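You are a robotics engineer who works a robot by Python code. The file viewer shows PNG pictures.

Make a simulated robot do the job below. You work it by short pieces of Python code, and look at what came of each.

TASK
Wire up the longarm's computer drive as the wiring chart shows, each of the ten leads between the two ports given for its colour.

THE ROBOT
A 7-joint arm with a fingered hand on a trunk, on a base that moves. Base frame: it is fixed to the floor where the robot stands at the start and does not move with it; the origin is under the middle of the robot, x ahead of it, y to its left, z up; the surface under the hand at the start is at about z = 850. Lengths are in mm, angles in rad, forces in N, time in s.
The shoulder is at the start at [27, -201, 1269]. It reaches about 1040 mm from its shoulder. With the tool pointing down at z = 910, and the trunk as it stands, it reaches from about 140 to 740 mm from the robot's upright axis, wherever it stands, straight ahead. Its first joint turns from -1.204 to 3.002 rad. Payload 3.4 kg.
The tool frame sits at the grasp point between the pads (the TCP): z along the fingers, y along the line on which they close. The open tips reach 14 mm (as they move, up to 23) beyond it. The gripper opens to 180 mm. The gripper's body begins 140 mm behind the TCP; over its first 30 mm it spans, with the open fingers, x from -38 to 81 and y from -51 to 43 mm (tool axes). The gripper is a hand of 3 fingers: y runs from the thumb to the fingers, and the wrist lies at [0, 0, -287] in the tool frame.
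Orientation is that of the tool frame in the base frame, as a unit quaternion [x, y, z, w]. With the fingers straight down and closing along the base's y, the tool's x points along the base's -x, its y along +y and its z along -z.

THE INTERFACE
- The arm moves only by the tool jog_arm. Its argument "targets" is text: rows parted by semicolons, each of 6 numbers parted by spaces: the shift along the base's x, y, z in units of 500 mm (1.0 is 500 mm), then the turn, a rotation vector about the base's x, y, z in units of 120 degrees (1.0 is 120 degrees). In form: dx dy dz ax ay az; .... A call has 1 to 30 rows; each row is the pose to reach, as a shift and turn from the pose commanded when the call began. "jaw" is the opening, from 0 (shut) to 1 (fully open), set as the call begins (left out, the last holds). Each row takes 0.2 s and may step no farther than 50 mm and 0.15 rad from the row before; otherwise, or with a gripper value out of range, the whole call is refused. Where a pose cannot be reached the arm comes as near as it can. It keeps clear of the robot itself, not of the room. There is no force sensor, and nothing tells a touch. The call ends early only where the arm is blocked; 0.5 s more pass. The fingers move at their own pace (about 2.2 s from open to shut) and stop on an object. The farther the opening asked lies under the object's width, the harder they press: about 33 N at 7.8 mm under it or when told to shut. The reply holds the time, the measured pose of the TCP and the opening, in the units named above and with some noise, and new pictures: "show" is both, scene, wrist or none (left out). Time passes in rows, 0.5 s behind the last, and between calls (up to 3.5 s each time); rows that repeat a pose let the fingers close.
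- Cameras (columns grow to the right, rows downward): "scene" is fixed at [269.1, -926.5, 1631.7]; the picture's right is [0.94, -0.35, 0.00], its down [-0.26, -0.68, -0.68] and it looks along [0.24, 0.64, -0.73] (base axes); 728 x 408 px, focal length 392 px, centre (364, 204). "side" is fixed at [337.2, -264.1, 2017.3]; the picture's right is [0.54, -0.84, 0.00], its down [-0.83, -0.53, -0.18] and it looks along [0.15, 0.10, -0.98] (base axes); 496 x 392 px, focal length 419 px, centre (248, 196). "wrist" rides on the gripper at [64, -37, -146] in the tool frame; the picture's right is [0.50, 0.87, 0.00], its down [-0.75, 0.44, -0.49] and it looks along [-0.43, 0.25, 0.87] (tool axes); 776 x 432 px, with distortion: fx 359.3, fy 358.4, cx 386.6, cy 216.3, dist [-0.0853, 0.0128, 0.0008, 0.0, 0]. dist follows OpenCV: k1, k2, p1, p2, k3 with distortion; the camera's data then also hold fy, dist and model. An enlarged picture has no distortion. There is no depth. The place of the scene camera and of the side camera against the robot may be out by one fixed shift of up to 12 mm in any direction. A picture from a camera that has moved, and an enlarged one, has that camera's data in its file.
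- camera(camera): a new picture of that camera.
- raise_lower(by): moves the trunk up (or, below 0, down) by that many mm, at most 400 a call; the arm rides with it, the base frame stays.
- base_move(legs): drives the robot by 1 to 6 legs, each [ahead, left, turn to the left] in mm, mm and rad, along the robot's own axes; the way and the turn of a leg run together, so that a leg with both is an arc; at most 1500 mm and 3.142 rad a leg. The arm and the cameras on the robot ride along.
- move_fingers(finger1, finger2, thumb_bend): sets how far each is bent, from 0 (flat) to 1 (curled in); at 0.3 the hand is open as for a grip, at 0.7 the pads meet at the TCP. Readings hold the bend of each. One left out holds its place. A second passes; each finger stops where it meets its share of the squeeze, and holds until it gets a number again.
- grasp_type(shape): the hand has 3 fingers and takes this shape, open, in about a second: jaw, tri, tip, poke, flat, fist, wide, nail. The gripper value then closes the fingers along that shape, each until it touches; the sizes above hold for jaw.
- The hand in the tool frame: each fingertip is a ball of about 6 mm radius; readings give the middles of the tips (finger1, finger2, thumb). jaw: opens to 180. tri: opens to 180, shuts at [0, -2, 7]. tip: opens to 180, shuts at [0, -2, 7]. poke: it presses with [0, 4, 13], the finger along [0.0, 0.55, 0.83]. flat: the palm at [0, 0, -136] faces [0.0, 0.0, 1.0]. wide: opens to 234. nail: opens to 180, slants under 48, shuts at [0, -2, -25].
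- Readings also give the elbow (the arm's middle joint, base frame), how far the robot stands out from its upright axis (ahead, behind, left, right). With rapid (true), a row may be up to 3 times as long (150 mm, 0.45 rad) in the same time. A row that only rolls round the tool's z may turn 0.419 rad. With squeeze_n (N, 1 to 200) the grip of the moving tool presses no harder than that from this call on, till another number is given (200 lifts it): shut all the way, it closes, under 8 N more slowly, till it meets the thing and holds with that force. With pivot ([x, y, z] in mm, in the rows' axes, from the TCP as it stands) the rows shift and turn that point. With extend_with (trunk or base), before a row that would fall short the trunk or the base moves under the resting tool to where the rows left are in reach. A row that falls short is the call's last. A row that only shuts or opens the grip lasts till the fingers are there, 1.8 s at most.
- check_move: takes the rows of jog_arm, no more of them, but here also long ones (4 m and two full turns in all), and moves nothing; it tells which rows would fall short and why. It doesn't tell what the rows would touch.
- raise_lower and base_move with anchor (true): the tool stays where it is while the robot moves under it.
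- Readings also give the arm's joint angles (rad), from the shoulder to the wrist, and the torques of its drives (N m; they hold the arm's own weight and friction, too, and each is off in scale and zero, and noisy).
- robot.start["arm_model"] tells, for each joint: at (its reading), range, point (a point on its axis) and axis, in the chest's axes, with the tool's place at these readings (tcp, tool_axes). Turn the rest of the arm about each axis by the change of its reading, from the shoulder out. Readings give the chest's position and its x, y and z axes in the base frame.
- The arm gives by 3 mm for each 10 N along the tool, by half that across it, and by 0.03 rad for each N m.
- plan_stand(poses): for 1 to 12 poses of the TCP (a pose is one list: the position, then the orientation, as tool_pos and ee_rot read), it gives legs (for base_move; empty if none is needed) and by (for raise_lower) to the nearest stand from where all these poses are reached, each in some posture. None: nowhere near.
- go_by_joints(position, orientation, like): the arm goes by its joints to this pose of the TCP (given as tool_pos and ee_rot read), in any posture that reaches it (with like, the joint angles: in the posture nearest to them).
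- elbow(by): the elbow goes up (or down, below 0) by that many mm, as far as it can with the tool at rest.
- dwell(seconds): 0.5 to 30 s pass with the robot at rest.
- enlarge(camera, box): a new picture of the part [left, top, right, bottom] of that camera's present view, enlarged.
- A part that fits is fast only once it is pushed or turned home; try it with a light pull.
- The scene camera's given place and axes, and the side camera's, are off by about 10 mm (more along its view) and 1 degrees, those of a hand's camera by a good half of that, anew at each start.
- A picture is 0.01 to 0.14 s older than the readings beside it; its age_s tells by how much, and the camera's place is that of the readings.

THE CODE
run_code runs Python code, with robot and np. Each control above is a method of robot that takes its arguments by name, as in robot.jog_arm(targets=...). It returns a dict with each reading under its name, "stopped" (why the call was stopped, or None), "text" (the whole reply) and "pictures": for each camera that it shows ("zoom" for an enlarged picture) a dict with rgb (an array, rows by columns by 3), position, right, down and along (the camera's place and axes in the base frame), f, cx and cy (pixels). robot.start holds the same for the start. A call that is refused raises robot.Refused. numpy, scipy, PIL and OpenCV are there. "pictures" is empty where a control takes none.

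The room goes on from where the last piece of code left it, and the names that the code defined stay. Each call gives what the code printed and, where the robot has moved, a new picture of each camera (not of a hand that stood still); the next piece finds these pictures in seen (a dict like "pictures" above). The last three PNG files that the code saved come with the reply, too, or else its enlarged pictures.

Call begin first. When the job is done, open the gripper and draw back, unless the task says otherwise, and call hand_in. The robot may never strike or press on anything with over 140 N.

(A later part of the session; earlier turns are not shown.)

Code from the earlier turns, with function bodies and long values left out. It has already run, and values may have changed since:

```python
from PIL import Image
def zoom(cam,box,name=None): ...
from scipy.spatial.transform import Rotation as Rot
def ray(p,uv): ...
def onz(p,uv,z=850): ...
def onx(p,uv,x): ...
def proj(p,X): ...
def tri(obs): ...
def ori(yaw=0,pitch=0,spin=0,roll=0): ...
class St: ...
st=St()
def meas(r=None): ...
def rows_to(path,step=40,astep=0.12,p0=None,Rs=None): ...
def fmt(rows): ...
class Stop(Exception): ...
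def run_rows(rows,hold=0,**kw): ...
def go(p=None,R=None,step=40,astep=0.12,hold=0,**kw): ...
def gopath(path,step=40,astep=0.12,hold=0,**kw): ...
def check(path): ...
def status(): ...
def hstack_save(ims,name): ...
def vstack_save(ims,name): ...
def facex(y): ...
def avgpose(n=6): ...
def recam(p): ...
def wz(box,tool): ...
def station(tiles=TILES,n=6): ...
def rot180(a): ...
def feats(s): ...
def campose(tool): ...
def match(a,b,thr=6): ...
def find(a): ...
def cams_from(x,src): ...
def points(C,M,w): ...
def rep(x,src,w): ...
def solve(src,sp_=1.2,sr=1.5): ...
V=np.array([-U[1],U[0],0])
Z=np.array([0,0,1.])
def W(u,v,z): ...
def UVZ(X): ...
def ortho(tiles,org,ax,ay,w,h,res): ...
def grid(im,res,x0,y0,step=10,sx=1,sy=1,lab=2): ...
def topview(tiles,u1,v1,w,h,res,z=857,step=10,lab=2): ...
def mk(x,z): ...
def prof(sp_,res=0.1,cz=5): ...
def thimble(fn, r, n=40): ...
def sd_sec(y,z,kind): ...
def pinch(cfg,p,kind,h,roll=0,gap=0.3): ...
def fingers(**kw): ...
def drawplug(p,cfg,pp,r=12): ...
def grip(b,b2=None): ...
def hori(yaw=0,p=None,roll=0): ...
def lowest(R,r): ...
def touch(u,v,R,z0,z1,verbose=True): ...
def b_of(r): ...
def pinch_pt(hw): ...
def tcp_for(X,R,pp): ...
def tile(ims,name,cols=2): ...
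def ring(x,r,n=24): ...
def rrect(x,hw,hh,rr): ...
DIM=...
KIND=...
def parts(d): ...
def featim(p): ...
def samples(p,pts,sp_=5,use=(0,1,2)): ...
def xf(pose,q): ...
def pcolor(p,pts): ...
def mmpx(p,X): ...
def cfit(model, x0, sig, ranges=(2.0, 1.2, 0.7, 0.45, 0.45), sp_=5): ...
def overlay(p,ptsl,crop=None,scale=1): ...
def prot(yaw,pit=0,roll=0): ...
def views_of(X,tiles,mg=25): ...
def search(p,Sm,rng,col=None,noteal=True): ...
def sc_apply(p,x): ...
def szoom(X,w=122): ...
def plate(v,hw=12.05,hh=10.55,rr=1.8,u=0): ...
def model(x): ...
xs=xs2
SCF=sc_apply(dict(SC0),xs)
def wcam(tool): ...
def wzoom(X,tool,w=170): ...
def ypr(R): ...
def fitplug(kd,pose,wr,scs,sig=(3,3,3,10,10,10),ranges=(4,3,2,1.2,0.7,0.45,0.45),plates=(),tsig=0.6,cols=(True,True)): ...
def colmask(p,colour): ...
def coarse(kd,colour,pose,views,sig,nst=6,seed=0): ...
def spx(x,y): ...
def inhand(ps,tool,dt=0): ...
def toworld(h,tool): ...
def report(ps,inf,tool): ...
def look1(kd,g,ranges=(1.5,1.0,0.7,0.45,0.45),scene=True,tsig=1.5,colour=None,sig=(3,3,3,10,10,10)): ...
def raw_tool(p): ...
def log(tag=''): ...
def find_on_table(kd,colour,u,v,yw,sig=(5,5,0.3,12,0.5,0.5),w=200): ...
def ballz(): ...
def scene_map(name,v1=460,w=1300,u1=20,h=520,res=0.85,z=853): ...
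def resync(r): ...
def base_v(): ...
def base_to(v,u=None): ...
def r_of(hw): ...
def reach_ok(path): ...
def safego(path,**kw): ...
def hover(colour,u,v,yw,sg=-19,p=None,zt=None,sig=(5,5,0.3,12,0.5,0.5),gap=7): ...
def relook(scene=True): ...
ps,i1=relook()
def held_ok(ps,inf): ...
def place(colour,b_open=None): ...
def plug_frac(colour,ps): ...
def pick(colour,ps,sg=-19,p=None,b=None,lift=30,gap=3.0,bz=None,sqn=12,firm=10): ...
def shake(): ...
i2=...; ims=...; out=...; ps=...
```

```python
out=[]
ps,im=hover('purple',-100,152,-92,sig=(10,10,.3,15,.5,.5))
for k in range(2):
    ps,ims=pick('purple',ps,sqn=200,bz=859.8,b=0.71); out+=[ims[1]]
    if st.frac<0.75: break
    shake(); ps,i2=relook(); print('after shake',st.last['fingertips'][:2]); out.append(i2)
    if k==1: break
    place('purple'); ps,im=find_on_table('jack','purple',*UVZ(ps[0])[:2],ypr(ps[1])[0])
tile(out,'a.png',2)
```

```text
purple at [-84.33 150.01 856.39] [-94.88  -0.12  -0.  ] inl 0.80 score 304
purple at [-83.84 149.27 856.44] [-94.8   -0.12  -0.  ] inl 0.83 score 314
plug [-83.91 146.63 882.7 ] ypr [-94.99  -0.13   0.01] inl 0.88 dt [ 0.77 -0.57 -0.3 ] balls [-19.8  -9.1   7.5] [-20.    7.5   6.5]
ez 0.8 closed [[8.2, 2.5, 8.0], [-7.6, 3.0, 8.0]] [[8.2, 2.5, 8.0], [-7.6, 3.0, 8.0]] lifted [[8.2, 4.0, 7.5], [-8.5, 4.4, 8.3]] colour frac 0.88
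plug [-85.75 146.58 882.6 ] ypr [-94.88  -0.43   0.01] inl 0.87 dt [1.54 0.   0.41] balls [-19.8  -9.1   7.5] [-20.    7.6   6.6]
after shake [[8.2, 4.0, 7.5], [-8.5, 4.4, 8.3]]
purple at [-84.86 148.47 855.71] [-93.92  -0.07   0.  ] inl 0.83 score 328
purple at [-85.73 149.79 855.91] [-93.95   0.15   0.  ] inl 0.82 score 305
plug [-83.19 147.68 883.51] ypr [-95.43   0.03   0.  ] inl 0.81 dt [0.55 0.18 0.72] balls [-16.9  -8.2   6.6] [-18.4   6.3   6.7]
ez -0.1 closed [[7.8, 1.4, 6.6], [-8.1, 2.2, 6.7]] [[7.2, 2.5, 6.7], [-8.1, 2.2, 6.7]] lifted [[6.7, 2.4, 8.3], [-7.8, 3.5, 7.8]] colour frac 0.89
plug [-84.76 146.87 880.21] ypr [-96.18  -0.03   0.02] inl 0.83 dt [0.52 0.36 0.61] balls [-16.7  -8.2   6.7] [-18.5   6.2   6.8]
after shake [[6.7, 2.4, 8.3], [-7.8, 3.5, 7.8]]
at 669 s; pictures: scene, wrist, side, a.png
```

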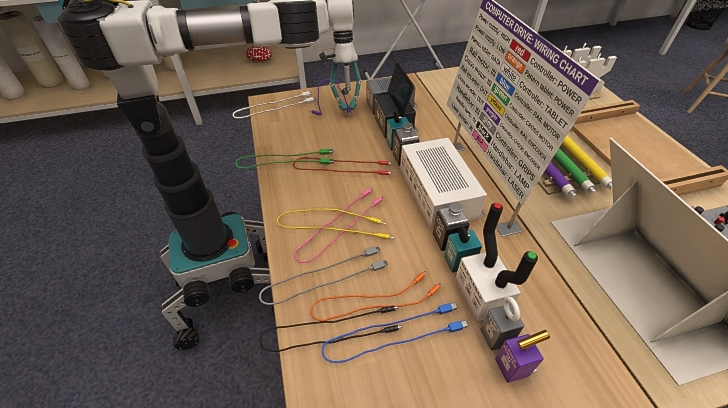

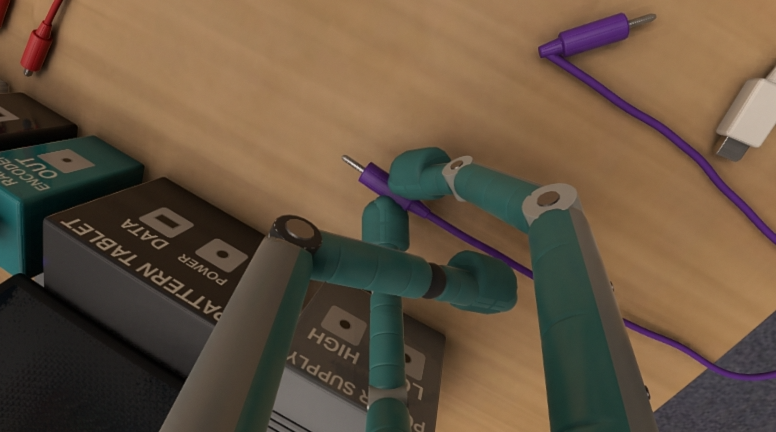

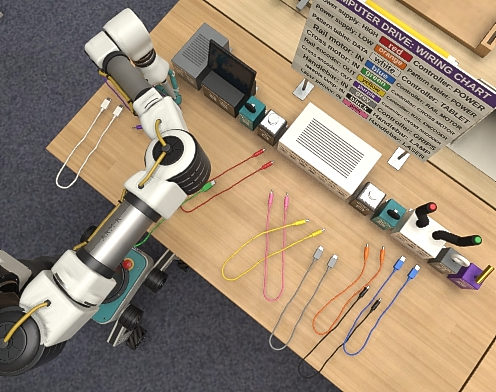

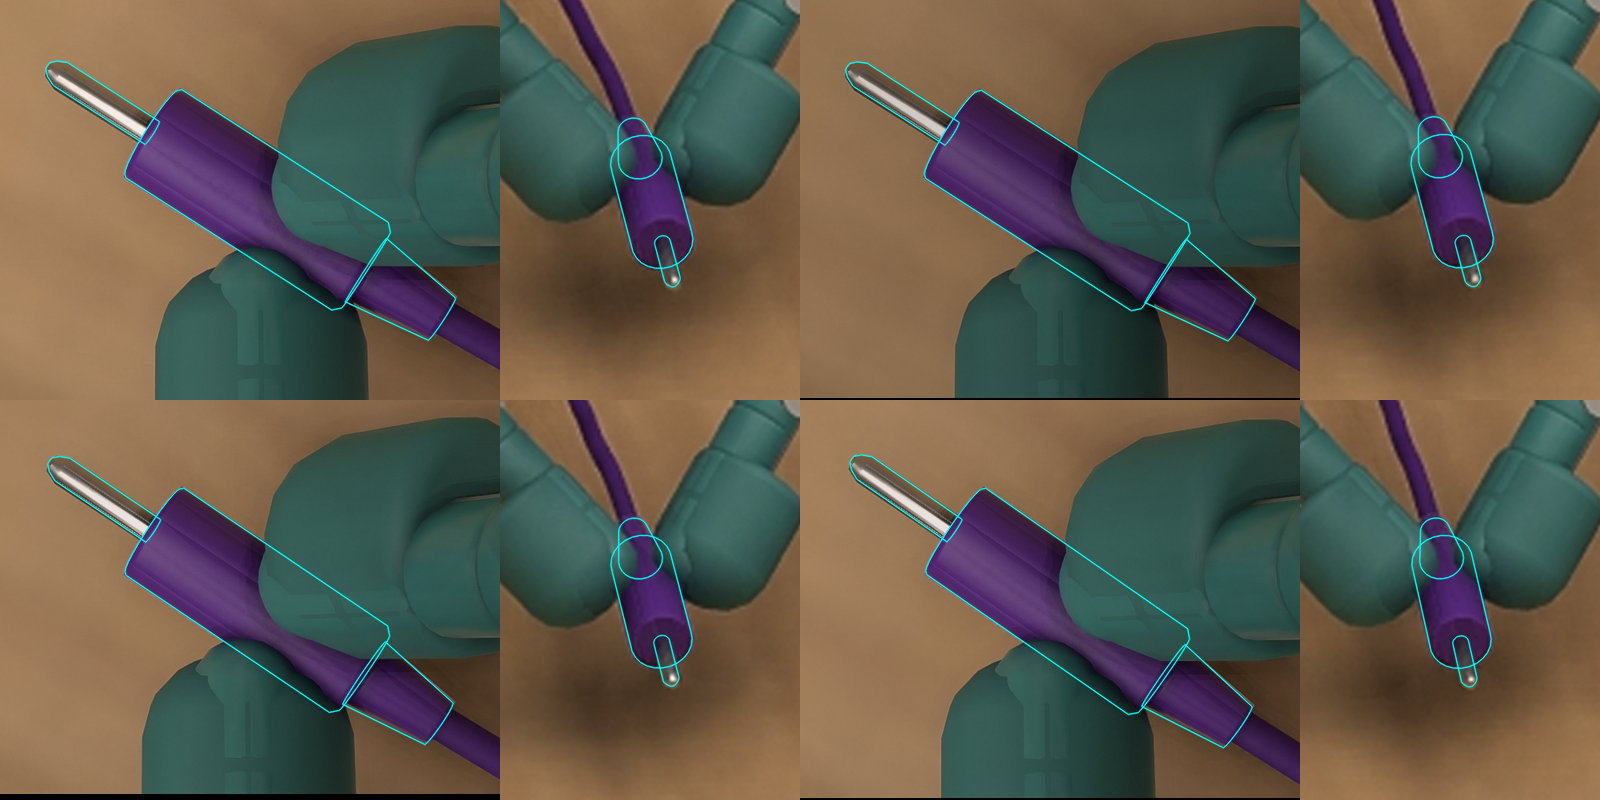

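```python
def holding(tag=''):
    ps=toworld(st.H,meas()); fr=plug_frac(st.colour,ps); f=st.last['fingertips']; gap=f[0][0]-f[1][0]
    if fr<0.7 or gap<12: print('GRIP?',tag,fr,f[:2]); raise Stop('grip')
def plug_to(u,v,z,yaw=0,pit=0,roll=0):
    Rp=prot(yaw,pit,roll); Hr=st.H[1]
    if DIM[KIND[st.colour]]['t']=='c':
        R=hori(yaw,None,roll); a=(R*Hr).apply([1,0,0]); b=Rp.apply([1,0,0]); ax=np.cross(a,b); s=np.linalg.norm(ax)
        R=Rot.from_rotvec(ax/max(s,1e-9)*np.arctan2(s,a@b))*R
    else: R=Rp*Hr.inv()
    return W(u,v,z)-R.apply(st.H[0]),R
go(st.p+Z*20,step=10); holding()
safego([plug_to(-100,120,905,-45),plug_to(-100,80,905,0)],step=15,astep=0.07); holding('turn')
safego([plug_to(-100,-160,905,0)],step=20); holding('-160')
ps,i1=relook(); status(); tile([i1],'a.png',1)
```

```text
GRIP? turn 0.0 [[4.4, 1.0, 5.1], [-5.3, 3.2, 6.5]]
Traceback (most recent call last):
  File "code52", line 13, in <module>
    safego([plug_to(-100,120,905,-45),plug_to(-100,80,905,0)],step=15,astep=0.07); holding('turn')
                                                                                   ~~~~~~~^^^^^^^^
  File "code52", line 4, in holding
    if fr<0.7 or gap<12: print('GRIP?',tag,fr,f[:2]); raise Stop('grip')
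                                                      ^^^^^^^^^^^^^^^^^^
Stop: grip
at 676 s; pictures: scene, wrist, side, 1084_zoom.png, 1087_zoom.png
```

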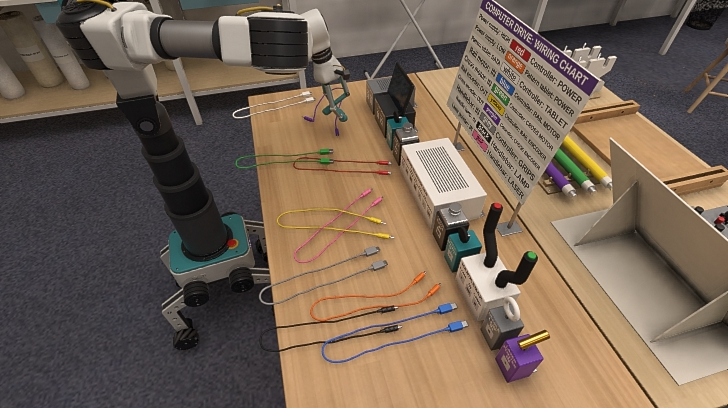

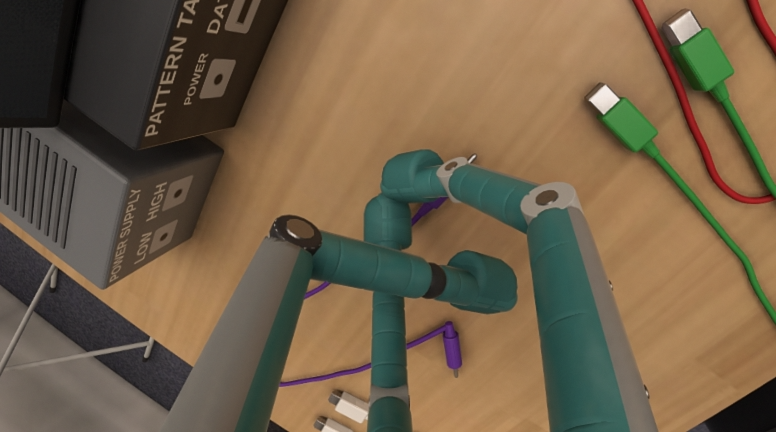

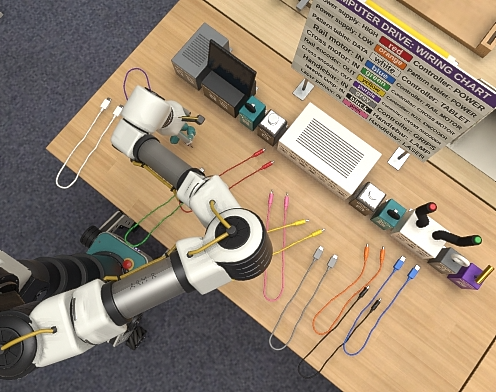

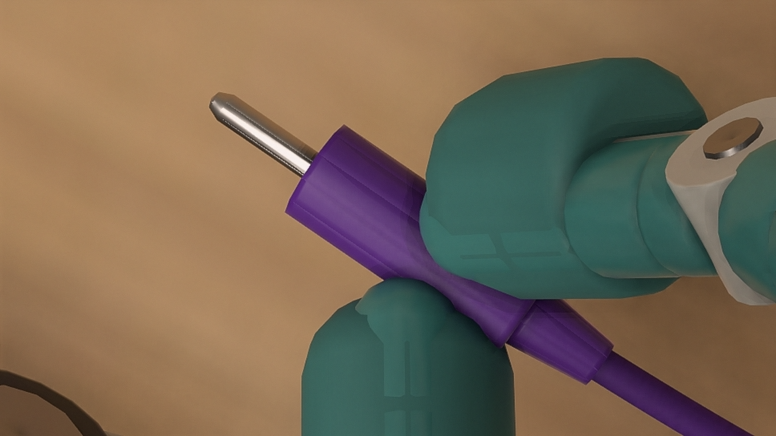

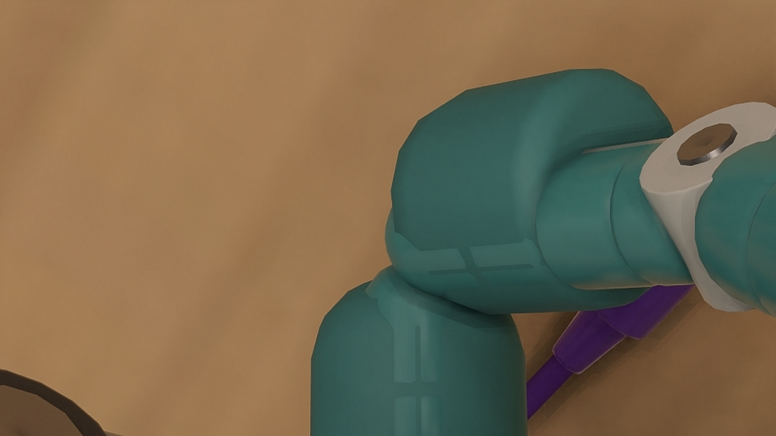

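```python
grip(b_of(24)); go(st.p+Z*20)
def locate(colour,box,name=None,res=0.5):
    # plug-sized blobs of that colour in the scene camera's top view
    u1,u0,v1,v0=box; c=[proj(SCF,W(u,v,856)) for u in (u0,u1) for v in (v0,v1)]; c=np.array(c); lo,hi=c.min(0),c.max(0); ts=[]
    nx=max(1,int(np.ceil((hi[0]-lo[0])/150))); ny=max(1,int(np.ceil((hi[1]-lo[1])/84)))
    for j in range(ny):
        for i in range(nx):
            cx=np.clip(lo[0]+(hi[0]-lo[0])*(i+.5)/nx,80,648); cy=np.clip(lo[1]+(hi[1]-lo[1])*(j+.5)/ny,45,363)
            ts.append(sc_apply(dict(zoom('scene',[cx-80,cy-45,cx+80,cy+45])),xs))
    im=topview(ts,u1,v1,v1-v0,u1-u0,res,856.3,step=20,lab=2)
    if name: Image.fromarray(im).save(name)
    return im
go(W(-230,20,990),hori(0))
im=locate('purple',(-20,-330,400,20),'a.png')
```

```text
at 681 s; pictures: scene, wrist, side, a.png
```

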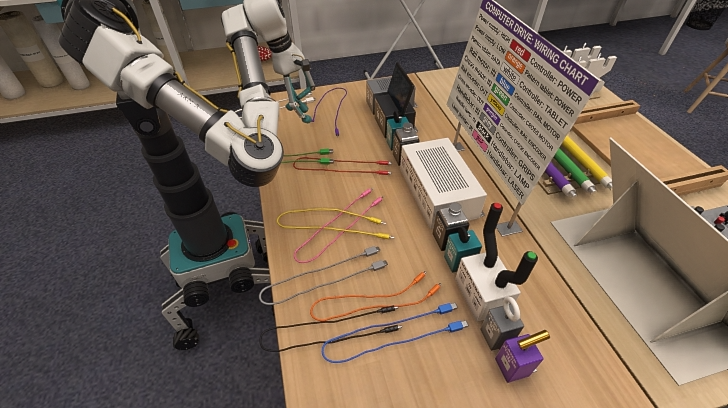

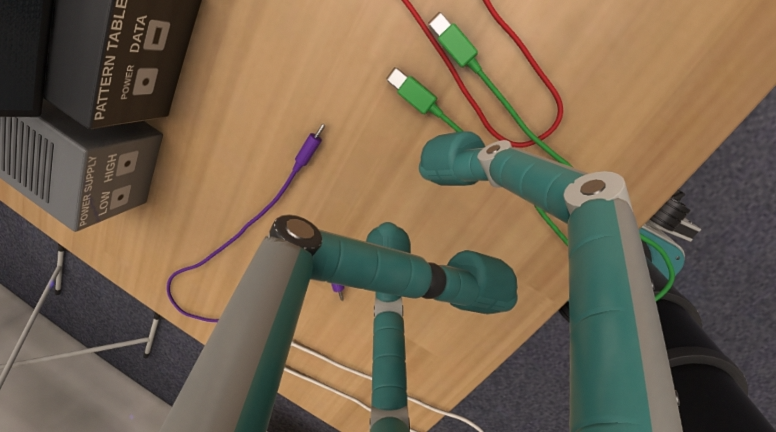

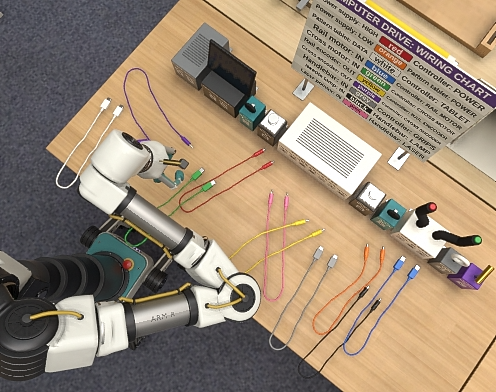

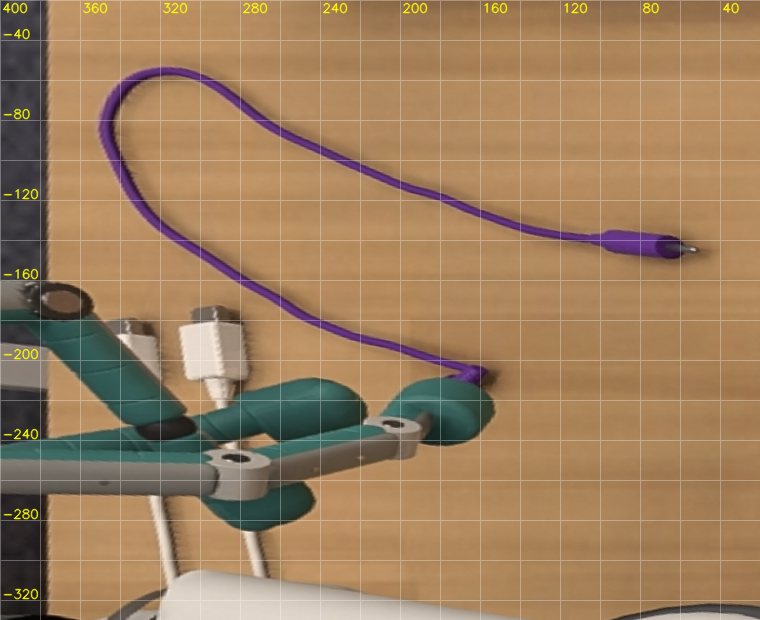

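```python
status()
def elbow_up(zmin=1250):
    e=st.last['elbow'][2]
    if e<zmin-20: st.last=robot.elbow(by=float(min(300,zmin+30-e))); print('elbow',e,'->',st.last['elbow'])
elbow_up()
_pick=pick
def pick(colour,ps,**kw):
    if DIM[KIND[colour]]['t']=='c': kw.setdefault('b',0.71)
    kw.setdefault('sqn',200); return _pick(colour,ps,**kw)
ps,im=hover('purple',-143,67,-97,sig=(6,6,.3,12,.5,.5))
ps,ims=pick('purple',ps,lift=18); out=[]
c=UVZ(meas()[0]); y0=ypr(ps[1])[0]; yh=-97
for k in range(1,8):
    yw=min(0,yh+15*k); go(st.p,hori(yw),astep=0.05)
    ps,im=relook(); print('  hand yaw',yw,'t',st.last['time'],st.last['fingertips'][:2],'elbow',st.last['elbow']); out.append(im)
    if st.last['fingertips'][0][0]-st.last['fingertips'][1][0]<12: break
tile(out[-6:],'a.png',2)
```

```text
pos [459.9  46.2 990.6] err [2.16 3.46 0.6 ] rot err(deg) [-0.3   0.12 -0.07] w 49.7 q [0.843, 0.771, -0.932, 2.515, 1.018, -2.016, -1.653] elbow [274.6, -252.1, 1108.8]
elbow 1108.8 -> [274.5, -253.3, 1110.2]
purple at [-143.94   66.5   856.04] [-96.09   0.07   0.  ] inl 0.88 score 331
purple at [-143.68   66.8   855.55] [-95.94  -0.17   0.  ] inl 0.79 score 304
plug [-143.18   61.6   870.84] ypr [-96.19  -0.52   0.01] inl 0.84 dt [0.91 0.22 0.86] balls [-19.7  -9.    7.5] [-19.4   7.3   7.4]
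ez -0.3 closed [[8.6, 1.8, 7.9], [-7.7, 1.6, 6.5]] [[8.6, 1.8, 7.9], [-7.7, 1.6, 6.5]] lifted [[7.8, 4.0, 7.9], [-8.5, 3.8, 8.0]] colour frac 0.88
plug [-138.57   63.63  870.17] ypr [-81.86  -1.02   0.09] inl 0.83 dt [0.06 0.39 0.34] balls [-19.6  -8.7   6.9] [-19.3   7.6   6.8]
  hand yaw -82 t 701.5 [[7.8, 4.0, 7.9], [-8.5, 3.8, 8.0]] elbow [395.1, -151.6, 1251.5]
plug [-134.     67.06  870.28] ypr [-67.06  -1.52   0.12] inl 0.81 dt [0.9  0.81 1.24] balls [-19.7  -8.7   6.8] [-19.4   7.6   6.7]
  hand yaw -67 t 703.1 [[7.8, 4.0, 7.9], [-8.5, 3.8, 8.0]] elbow [393.4, -160.5, 1254.8]
plug [-129.3    66.72  870.26] ypr [-52.23  -2.07   0.1 ] inl 0.79 dt [0.44 0.75 1.07] balls [-19.7  -8.8   7.1] [-19.5   7.5   7. ]
  hand yaw -52 t 705.0 [[7.8, 4.0, 7.9], [-8.5, 3.8, 8.0]] elbow [387.6, -174.9, 1259.6]
plug [-127.27   71.68  868.56] ypr [-36.77  -2.79   0.13] inl 0.79 dt [0.56 0.11 0.18] balls [-19.8  -8.7   7. ] [-19.5   7.6   6.8]
  hand yaw -37 t 707.3 [[7.8, 4.0, 7.9], [-8.5, 3.8, 8.0]] elbow [383.1, -188.0, 1264.2]
plug [-124.71   75.47  869.7 ] ypr [-21.9   -2.93   0.37] inl 0.77 dt [0.24 0.44 0.54] balls [-19.8  -8.6   6.8] [-19.5   7.7   6.7]
  hand yaw -22 t 709.7 [[7.8, 4.0, 7.9], [-8.5, 3.8, 8.0]] elbow [373.2, -200.0, 1269.4]
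plug [-123.34   79.62  870.15] ypr [-6.43 -2.75  0.01] inl 0.70 dt [0.62 0.27 0.44] balls [-19.8  -8.5   6.8] [-19.4   7.8   6.7]
  hand yaw -7 t 712.5 [[7.8, 4.0, 7.9], [-8.5, 3.8, 8.0]] elbow [365.2, -217.9, 1274.9]
plug [-124.72   81.64  870.29] ypr [ 0.63 -3.27  0.08] inl 0.70 dt [ 1.5  -0.1   0.23] balls [-19.9  -8.4   6.7] [-19.4   7.9   6.6]
  hand yaw 0 t 714.7 [[7.8, 4.0, 7.9], [-8.5, 3.8, 8.0]] elbow [361.3, -223.3, 1276.6]
at 716 s; pictures: scene, wrist, side, a.png
```

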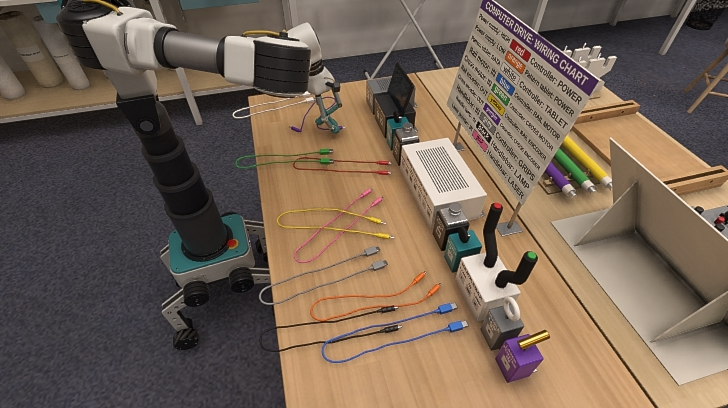

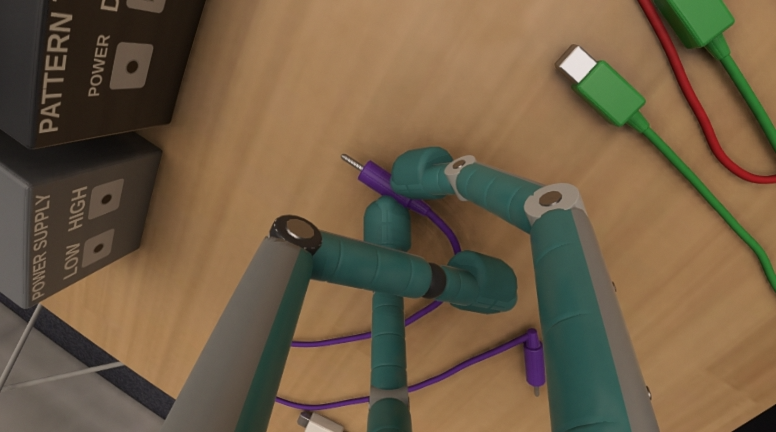

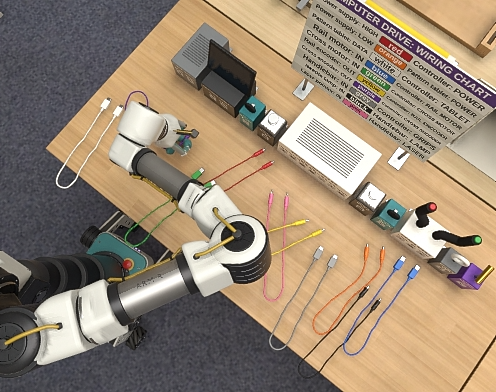

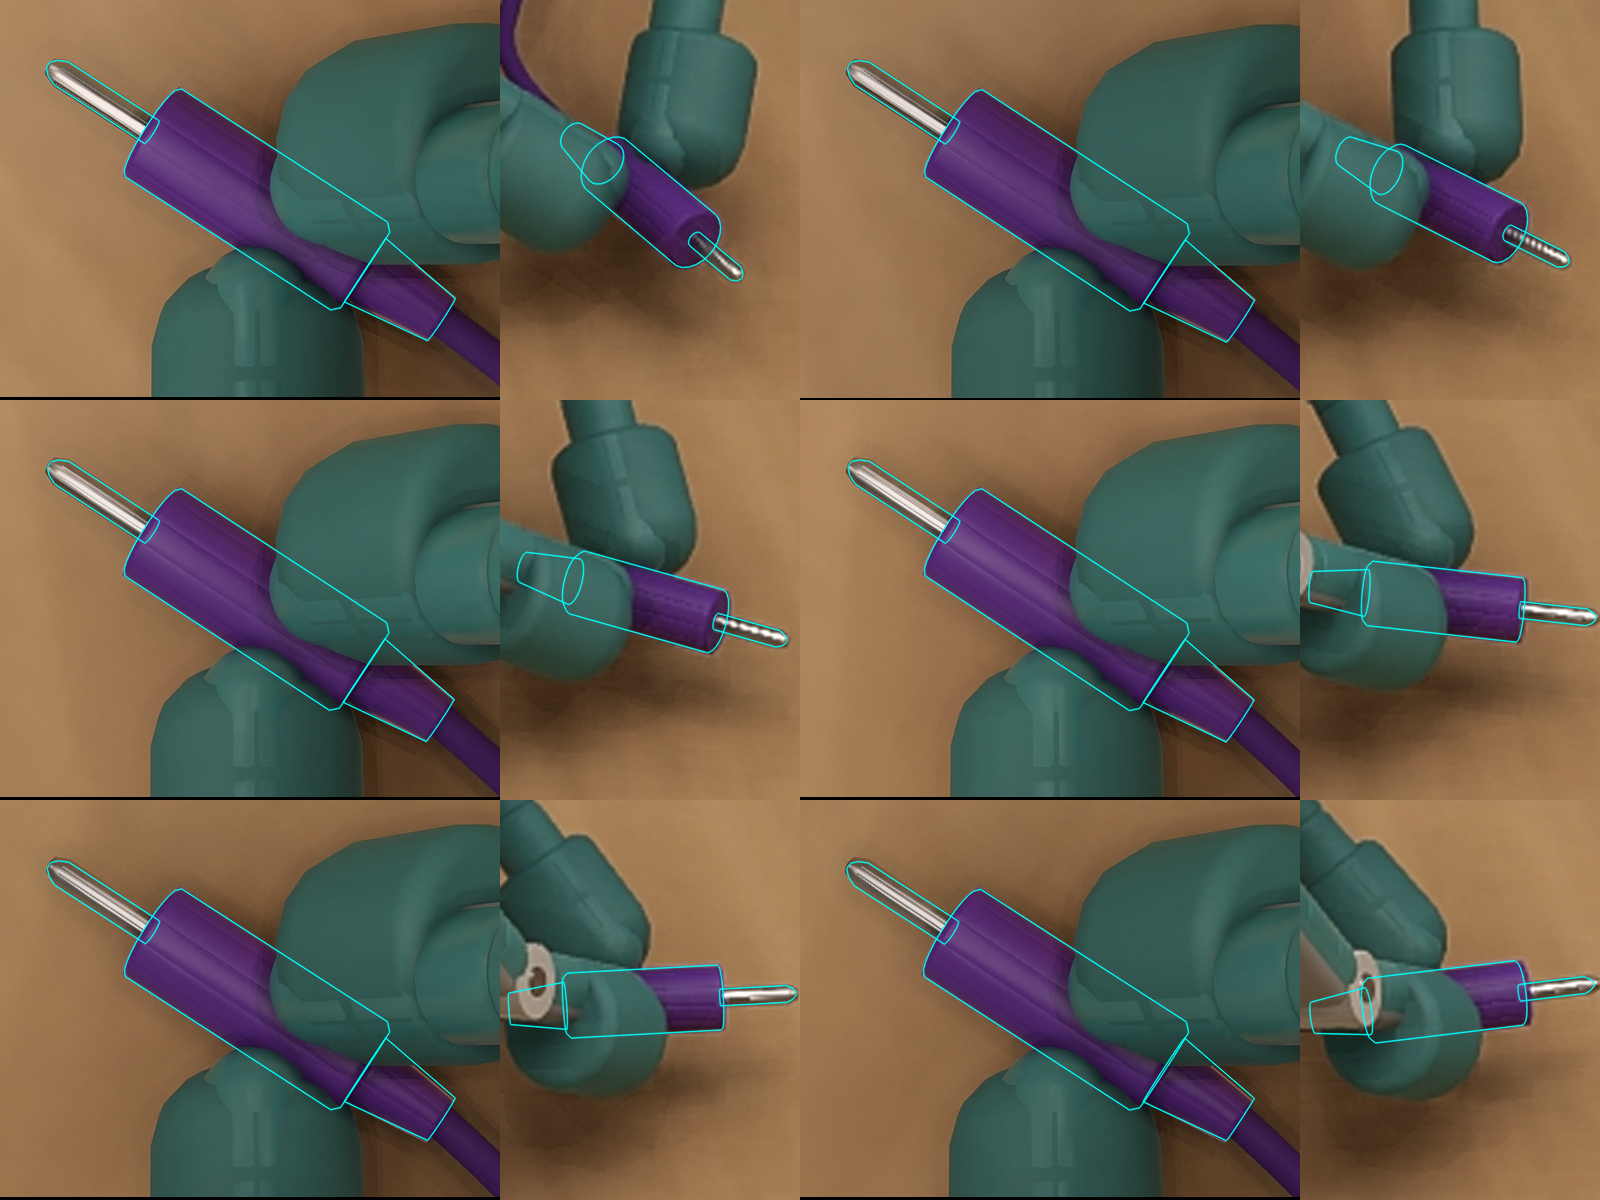

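```python
go(st.p+Z*12,step=6); holding()
for k in range(6):
    go(st.p-V*40,step=10); holding(k); print(k,UVZ(meas()[0]),st.last['fingertips'][:2],st.last['elbow'])
ps,i1=relook(); status(); tile([i1],'a.png',1)
```

```text
0 [-141.89   42.02  897.6 ] [[7.8, 4.0, 7.9], [-8.5, 3.8, 8.0]] [333.1, -254.3, 1285.1]
1 [-143.33    3.08  896.9 ] [[7.8, 4.0, 7.9], [-8.5, 3.8, 8.0]] [309.0, -284.1, 1288.2]
2 [-142.49  -40.55  898.4 ] [[7.8, 4.0, 7.9], [-8.5, 3.8, 8.0]] [277.5, -310.2, 1289.6]
3 [-143.11  -78.7   898.3 ] [[7.8, 4.0, 7.9], [-8.5, 3.8, 8.0]] [248.3, -330.1, 1291.4]
4 [-142.16 -120.41  896.9 ] [[7.8, 4.0, 7.9], [-8.5, 3.8, 8.0]] [216.0, -345.9, 1293.7]
5 [-141.69 -158.35  897.2 ] [[7.8, 4.0, 7.9], [-8.5, 3.8, 8.0]] [187.3, -359.3, 1289.1]
plug [-122.63 -157.39  881.25] ypr [-1.74  0.92  0.09] inl 0.70 dt [1.13 0.11 0.86] balls [-19.4  -9.2   8.5] [-19.6   7.1   8.4]
pos [ 527.9 -143.5  897.2] err [ 1.5   3.38 -1.33] rot err(deg) [-0.11 -0.04 -0.28] w 52.5 q [1.616, 1.262, -2.028, 2.211, 1.047, -1.124, -1.941] elbow [187.3, -359.3, 1289.1]
at 728 s; pictures: scene, wrist, side, a.png
```

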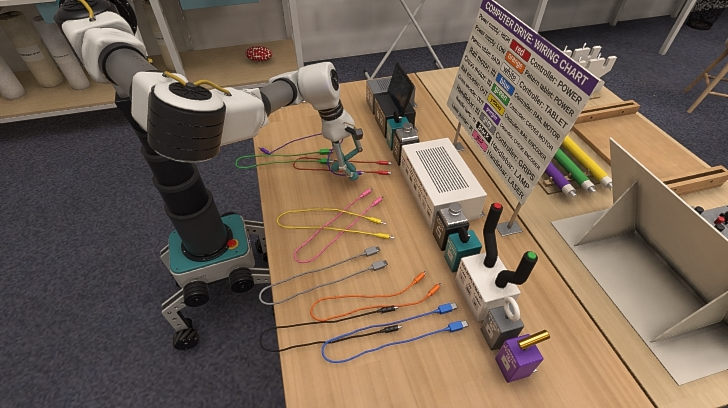

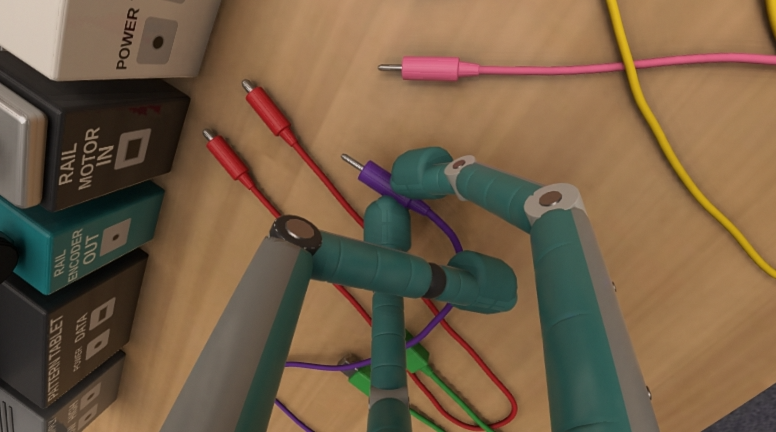

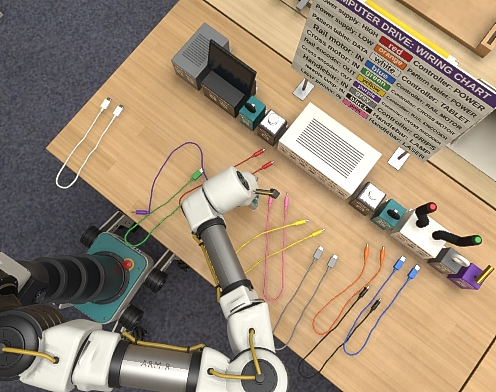

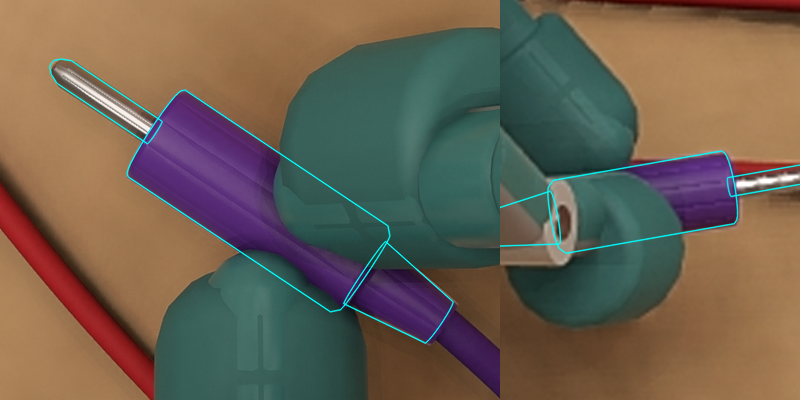

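```python
print(check([plug_to(-70,-300,890),plug_to(-60,-492,890)]))
for v in (-230,-300,-370,-430,-492):
    p,R=plug_to(-90 if v>-450 else -75,v,890); go(p,R,step=14); holding(v)
    print(v,st.last['joint angles'],st.last['elbow'])
im=locate('purple',(-20,-430,160,-520),'a.png',0.6)
```

```text
every row is in reach
fingertips at the last pose, as now bent (base frame): [[557.0, -488.0, 898.0], [558.0, -472.0, 898.0], [499.0, -475.0, 930.0]]
-230 [1.637, 1.311, -1.983, 2.042, 1.199, -1.089, -2.225] [169.1, -362.2, 1290.3]
-300 [1.628, 1.4, -1.951, 1.953, 1.269, -1.065, -2.421] [138.4, -375.6, 1291.7]
GRIP? -370 0.27133881101981633 [[8.5, 3.8, 7.0], [-7.4, 4.2, 7.2]]
Traceback (most recent call last):
  File "code56", line 4, in <module>
    p,R=plug_to(-90 if v>-450 else -75,v,890); go(p,R,step=14); holding(v)
                                                                ~~~~~~~^^^
  File "code52", line 4, in holding
    if fr<0.7 or gap<12: print('GRIP?',tag,fr,f[:2]); raise Stop('grip')
                                                      ^^^^^^^^^^^^^^^^^^
Stop: grip
at 734 s; pictures: scene, wrist, side, 1163_zoom.png, 1165_zoom.png, 1167_zoom.png
```

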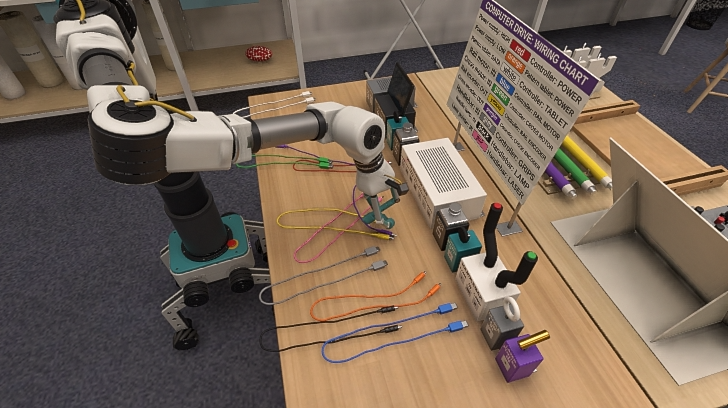

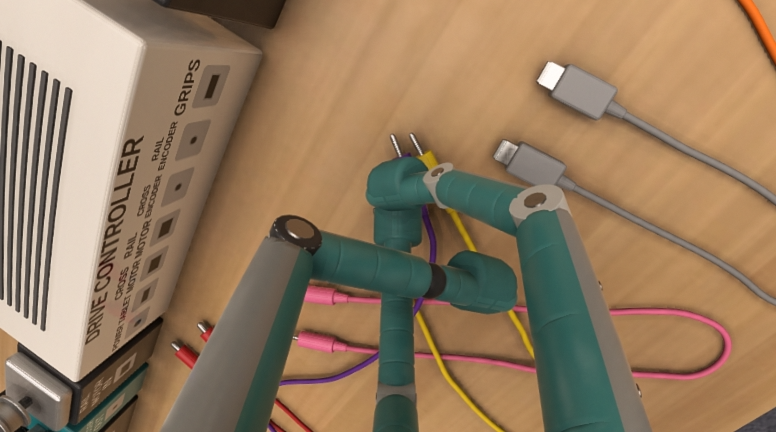

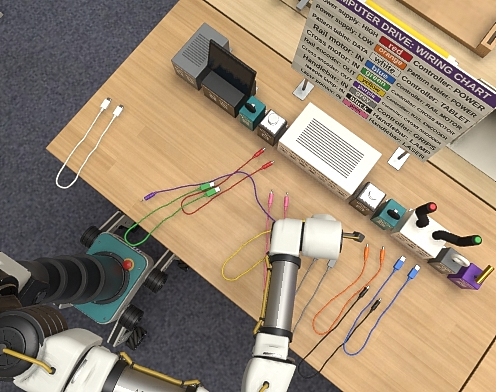

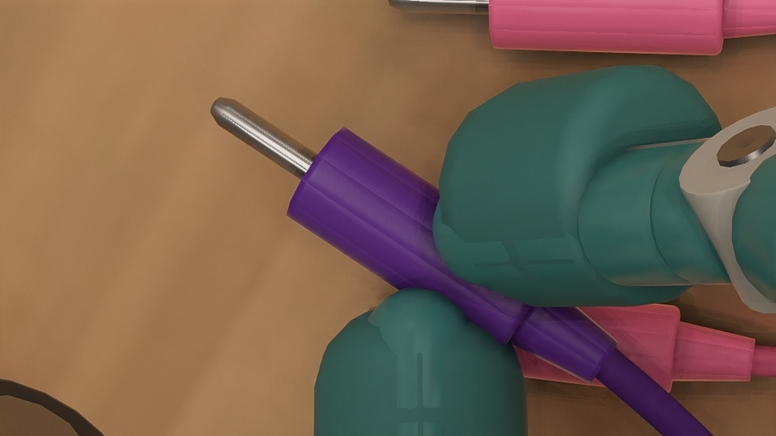

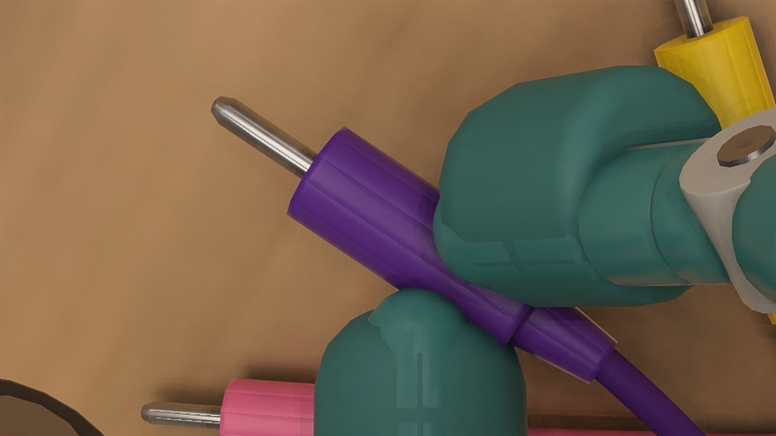

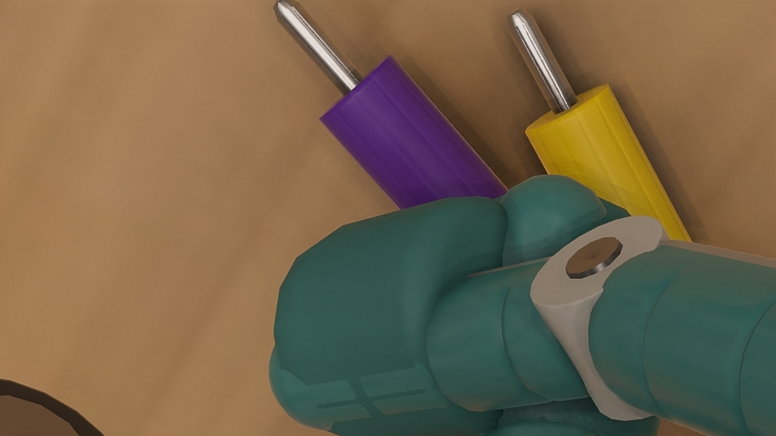

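```python
go(st.p+Z*25); grip(b_of(24)); safego([(W(-130,-330,960),hori(0))])
r=base_to(-80); safego([(W(-130,-330,960),hori(0))]); status()
def wrist_top(u1,v1,w,h,res=0.3,name=None,z=856.3):
    tool=meas(); c=proj(wcam(tool),np.array([W(u,v,z) for u in (u1,u1-h) for v in (v1,v1-w)])); lo=np.clip(c.min(0),0,[776,432]);hi=np.clip(c.max(0),0,[776,432]); ts=[]
    nx=max(1,int(np.ceil((hi[0]-lo[0])/290))); ny=max(1,int(np.ceil((hi[1]-lo[1])/160)))
    for j in range(ny):
        for i in range(nx):
            cx=np.clip(lo[0]+(hi[0]-lo[0])*(i+.5)/nx,160,616); cy=np.clip(lo[1]+(hi[1]-lo[1])*(j+.5)/ny,89,343)
            ts.append(recam(wz([cx-160,cy-89,cx+160,cy+89],tool)))
    im=topview(ts,u1,v1,w,h,res,z,step=10,lab=2)
    if name: Image.fromarray(im).save(name)
    return im
im=wrist_top(-40,-320,130,140,0.25,'a.png')
```

```text
base None [-5.0, -2.5, -0.003] (array([-685.96,  -70.97]), -0.003) tool [-136.   -530.63  961.  ]
pos [ 521.5 -319.   960.5] err [-0.99 -3.54  0.5 ] rot err(deg) [ 0.12 -0.22  0.32] w 49.4 q [1.564, 1.22, -1.772, 2.236, 1.176, -1.293, -1.967] elbow [178.5, -558.6, 1290.1]
at 741 s; pictures: scene, wrist, side, a.png
```

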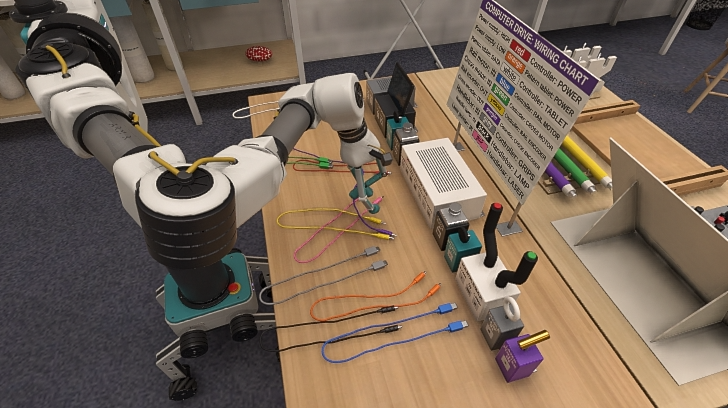

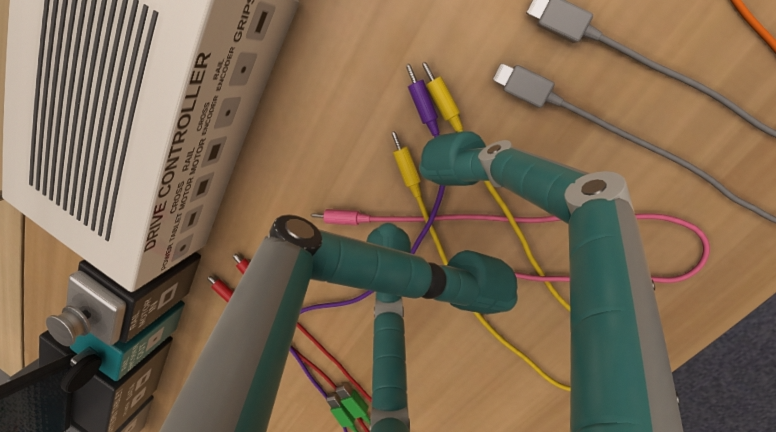

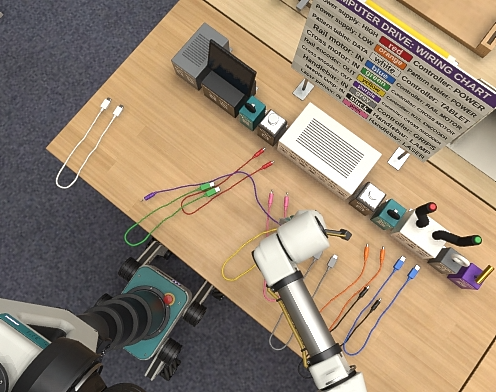

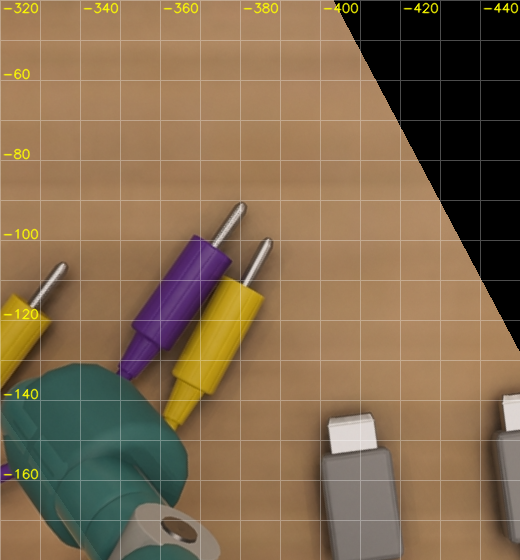

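```python
py,im=find_on_table('jack','yellow',-111,-380.5,-27,sig=(2,2,.3,4,.5,.5))
yw=ypr(py[1])[0]; c=xf(py,[-14,0,0]); dirn=prot(yw-90).apply([1,0,0]); R=hori(yw-90); pp=np.array([0,4,7.1])
grip(b_of(7.6))
def tip_at(X,z): return tcp_for(X*[1,1,0]+Z*z,R,pp)
safego([(tip_at(c-dirn*4,930),R),(tip_at(c-dirn*4,880),R)])
go(tip_at(c-dirn*4,872),step=3); e=meas()[0]-st.p; print(e)
go(tip_at(c-dirn*4,868)-e,step=1); log()
go(st.p+dirn*16,step=2); log()
go(st.p+Z*25,step=8)
im=wrist_top(-70,-335,100,100,0.2,'a.png')
```

```text
code27:15: RuntimeWarning: overflow encountered in exp
  mw=0.08+np.exp(-(do/0.25)**2)/(1+np.exp(-(di-do-0.08)/0.04))
yellow at [-111.51 -380.68  855.92] [-27.62   0.31  -0.  ] inl 0.55 score 446
[-0.74 -4.01 -2.69]
 t 749.4 err [ 0.11 -5.95 -1.59] [ 0.07 -0.19  0.05] ft [[7.2, 4.9, 7.5], [-8.0, 3.7, 7.0]] [0.69, 0.69] tq [19.09, 1.92, 10.19, 1.56, -0.93, -0.15]
 t 751.8 err [-0.26 -3.3  -3.79] [ 0.07 -0.19  0.05] ft [[7.5, 4.1, 7.6], [-8.9, 4.3, 8.1]] [0.69, 0.68] tq [19.91, 1.65, 10.92, 1.99, -0.95, -0.31]
at 753 s; pictures: scene, wrist, side, a.png
```

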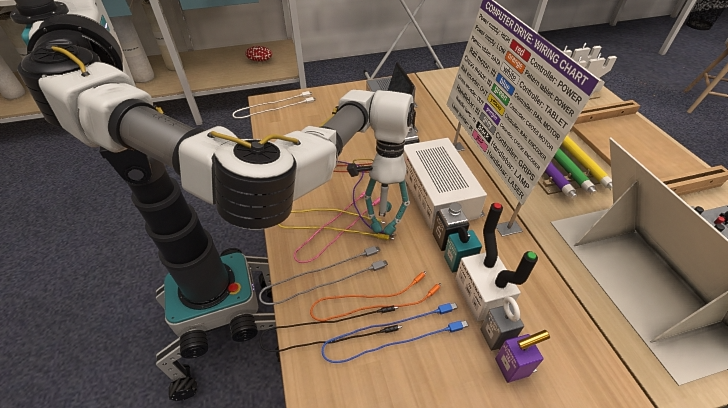

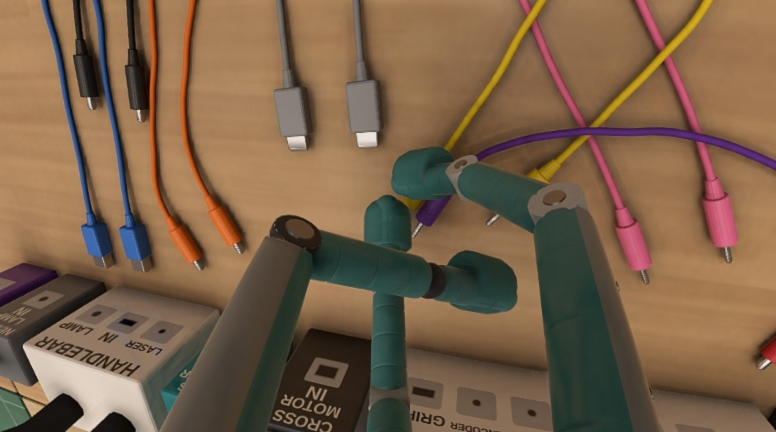

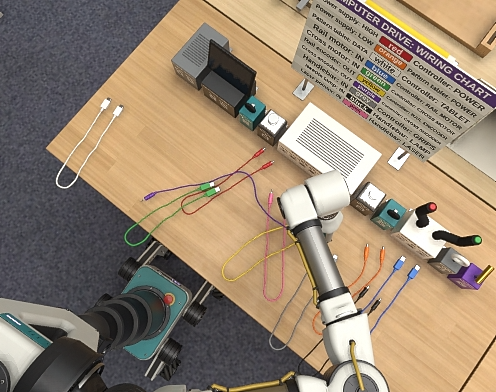

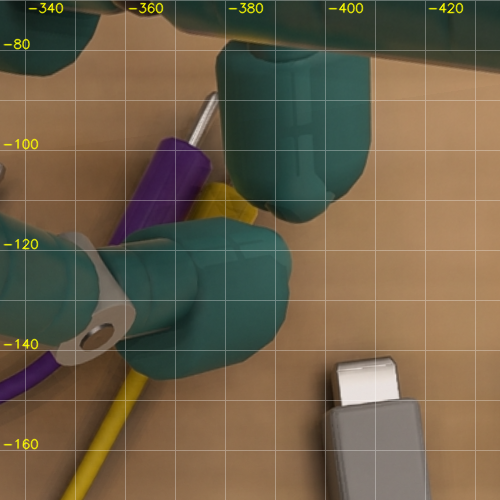

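```python
def errs(n=4,d=Z*0.5):
    e=[]
    for k in range(n): go(st.p-d); e.append(meas()[0]-st.p)
    return np.mean(e,0)
def stroke(X0,dirn,L,z,R,zpre=874):
    go(tip_at(X0,890),R); go(tip_at(X0,zpre+2),step=4); e=errs(); print('err',e)
    go(tip_at(X0,z)-e,step=1); log()
    go(st.p+dirn*L,step=2); log(); go(st.p+Z*25,step=8)
stroke(c-dirn*6,dirn,17,866.3,R)
go(st.p-dirn*35+Z*20)
im=wrist_top(-70,-335,100,100,0.2,'a.png')
```

```text
err [ 0.11 -3.99 -1.59]
 t 759.3 err [ 0.5  -3.24  0.11] [ 0.07 -0.19  0.05] ft [[7.6, 4.1, 6.8], [-6.7, 3.6, 6.6]] [0.69, 0.69] tq [17.79, 0.63, 9.89, 1.46, -0.61, 0.27]
 t 761.5 err [ 0.36 -1.44  1.21] [ 0.11 -0.44  0.07] ft [[7.9, 3.0, 6.7], [-6.7, 3.6, 6.6]] [0.69, 0.69] tq [15.04, 2.69, 7.63, 1.36, -0.58, -0.06]
at 764 s; pictures: scene, wrist, side, a.png
```

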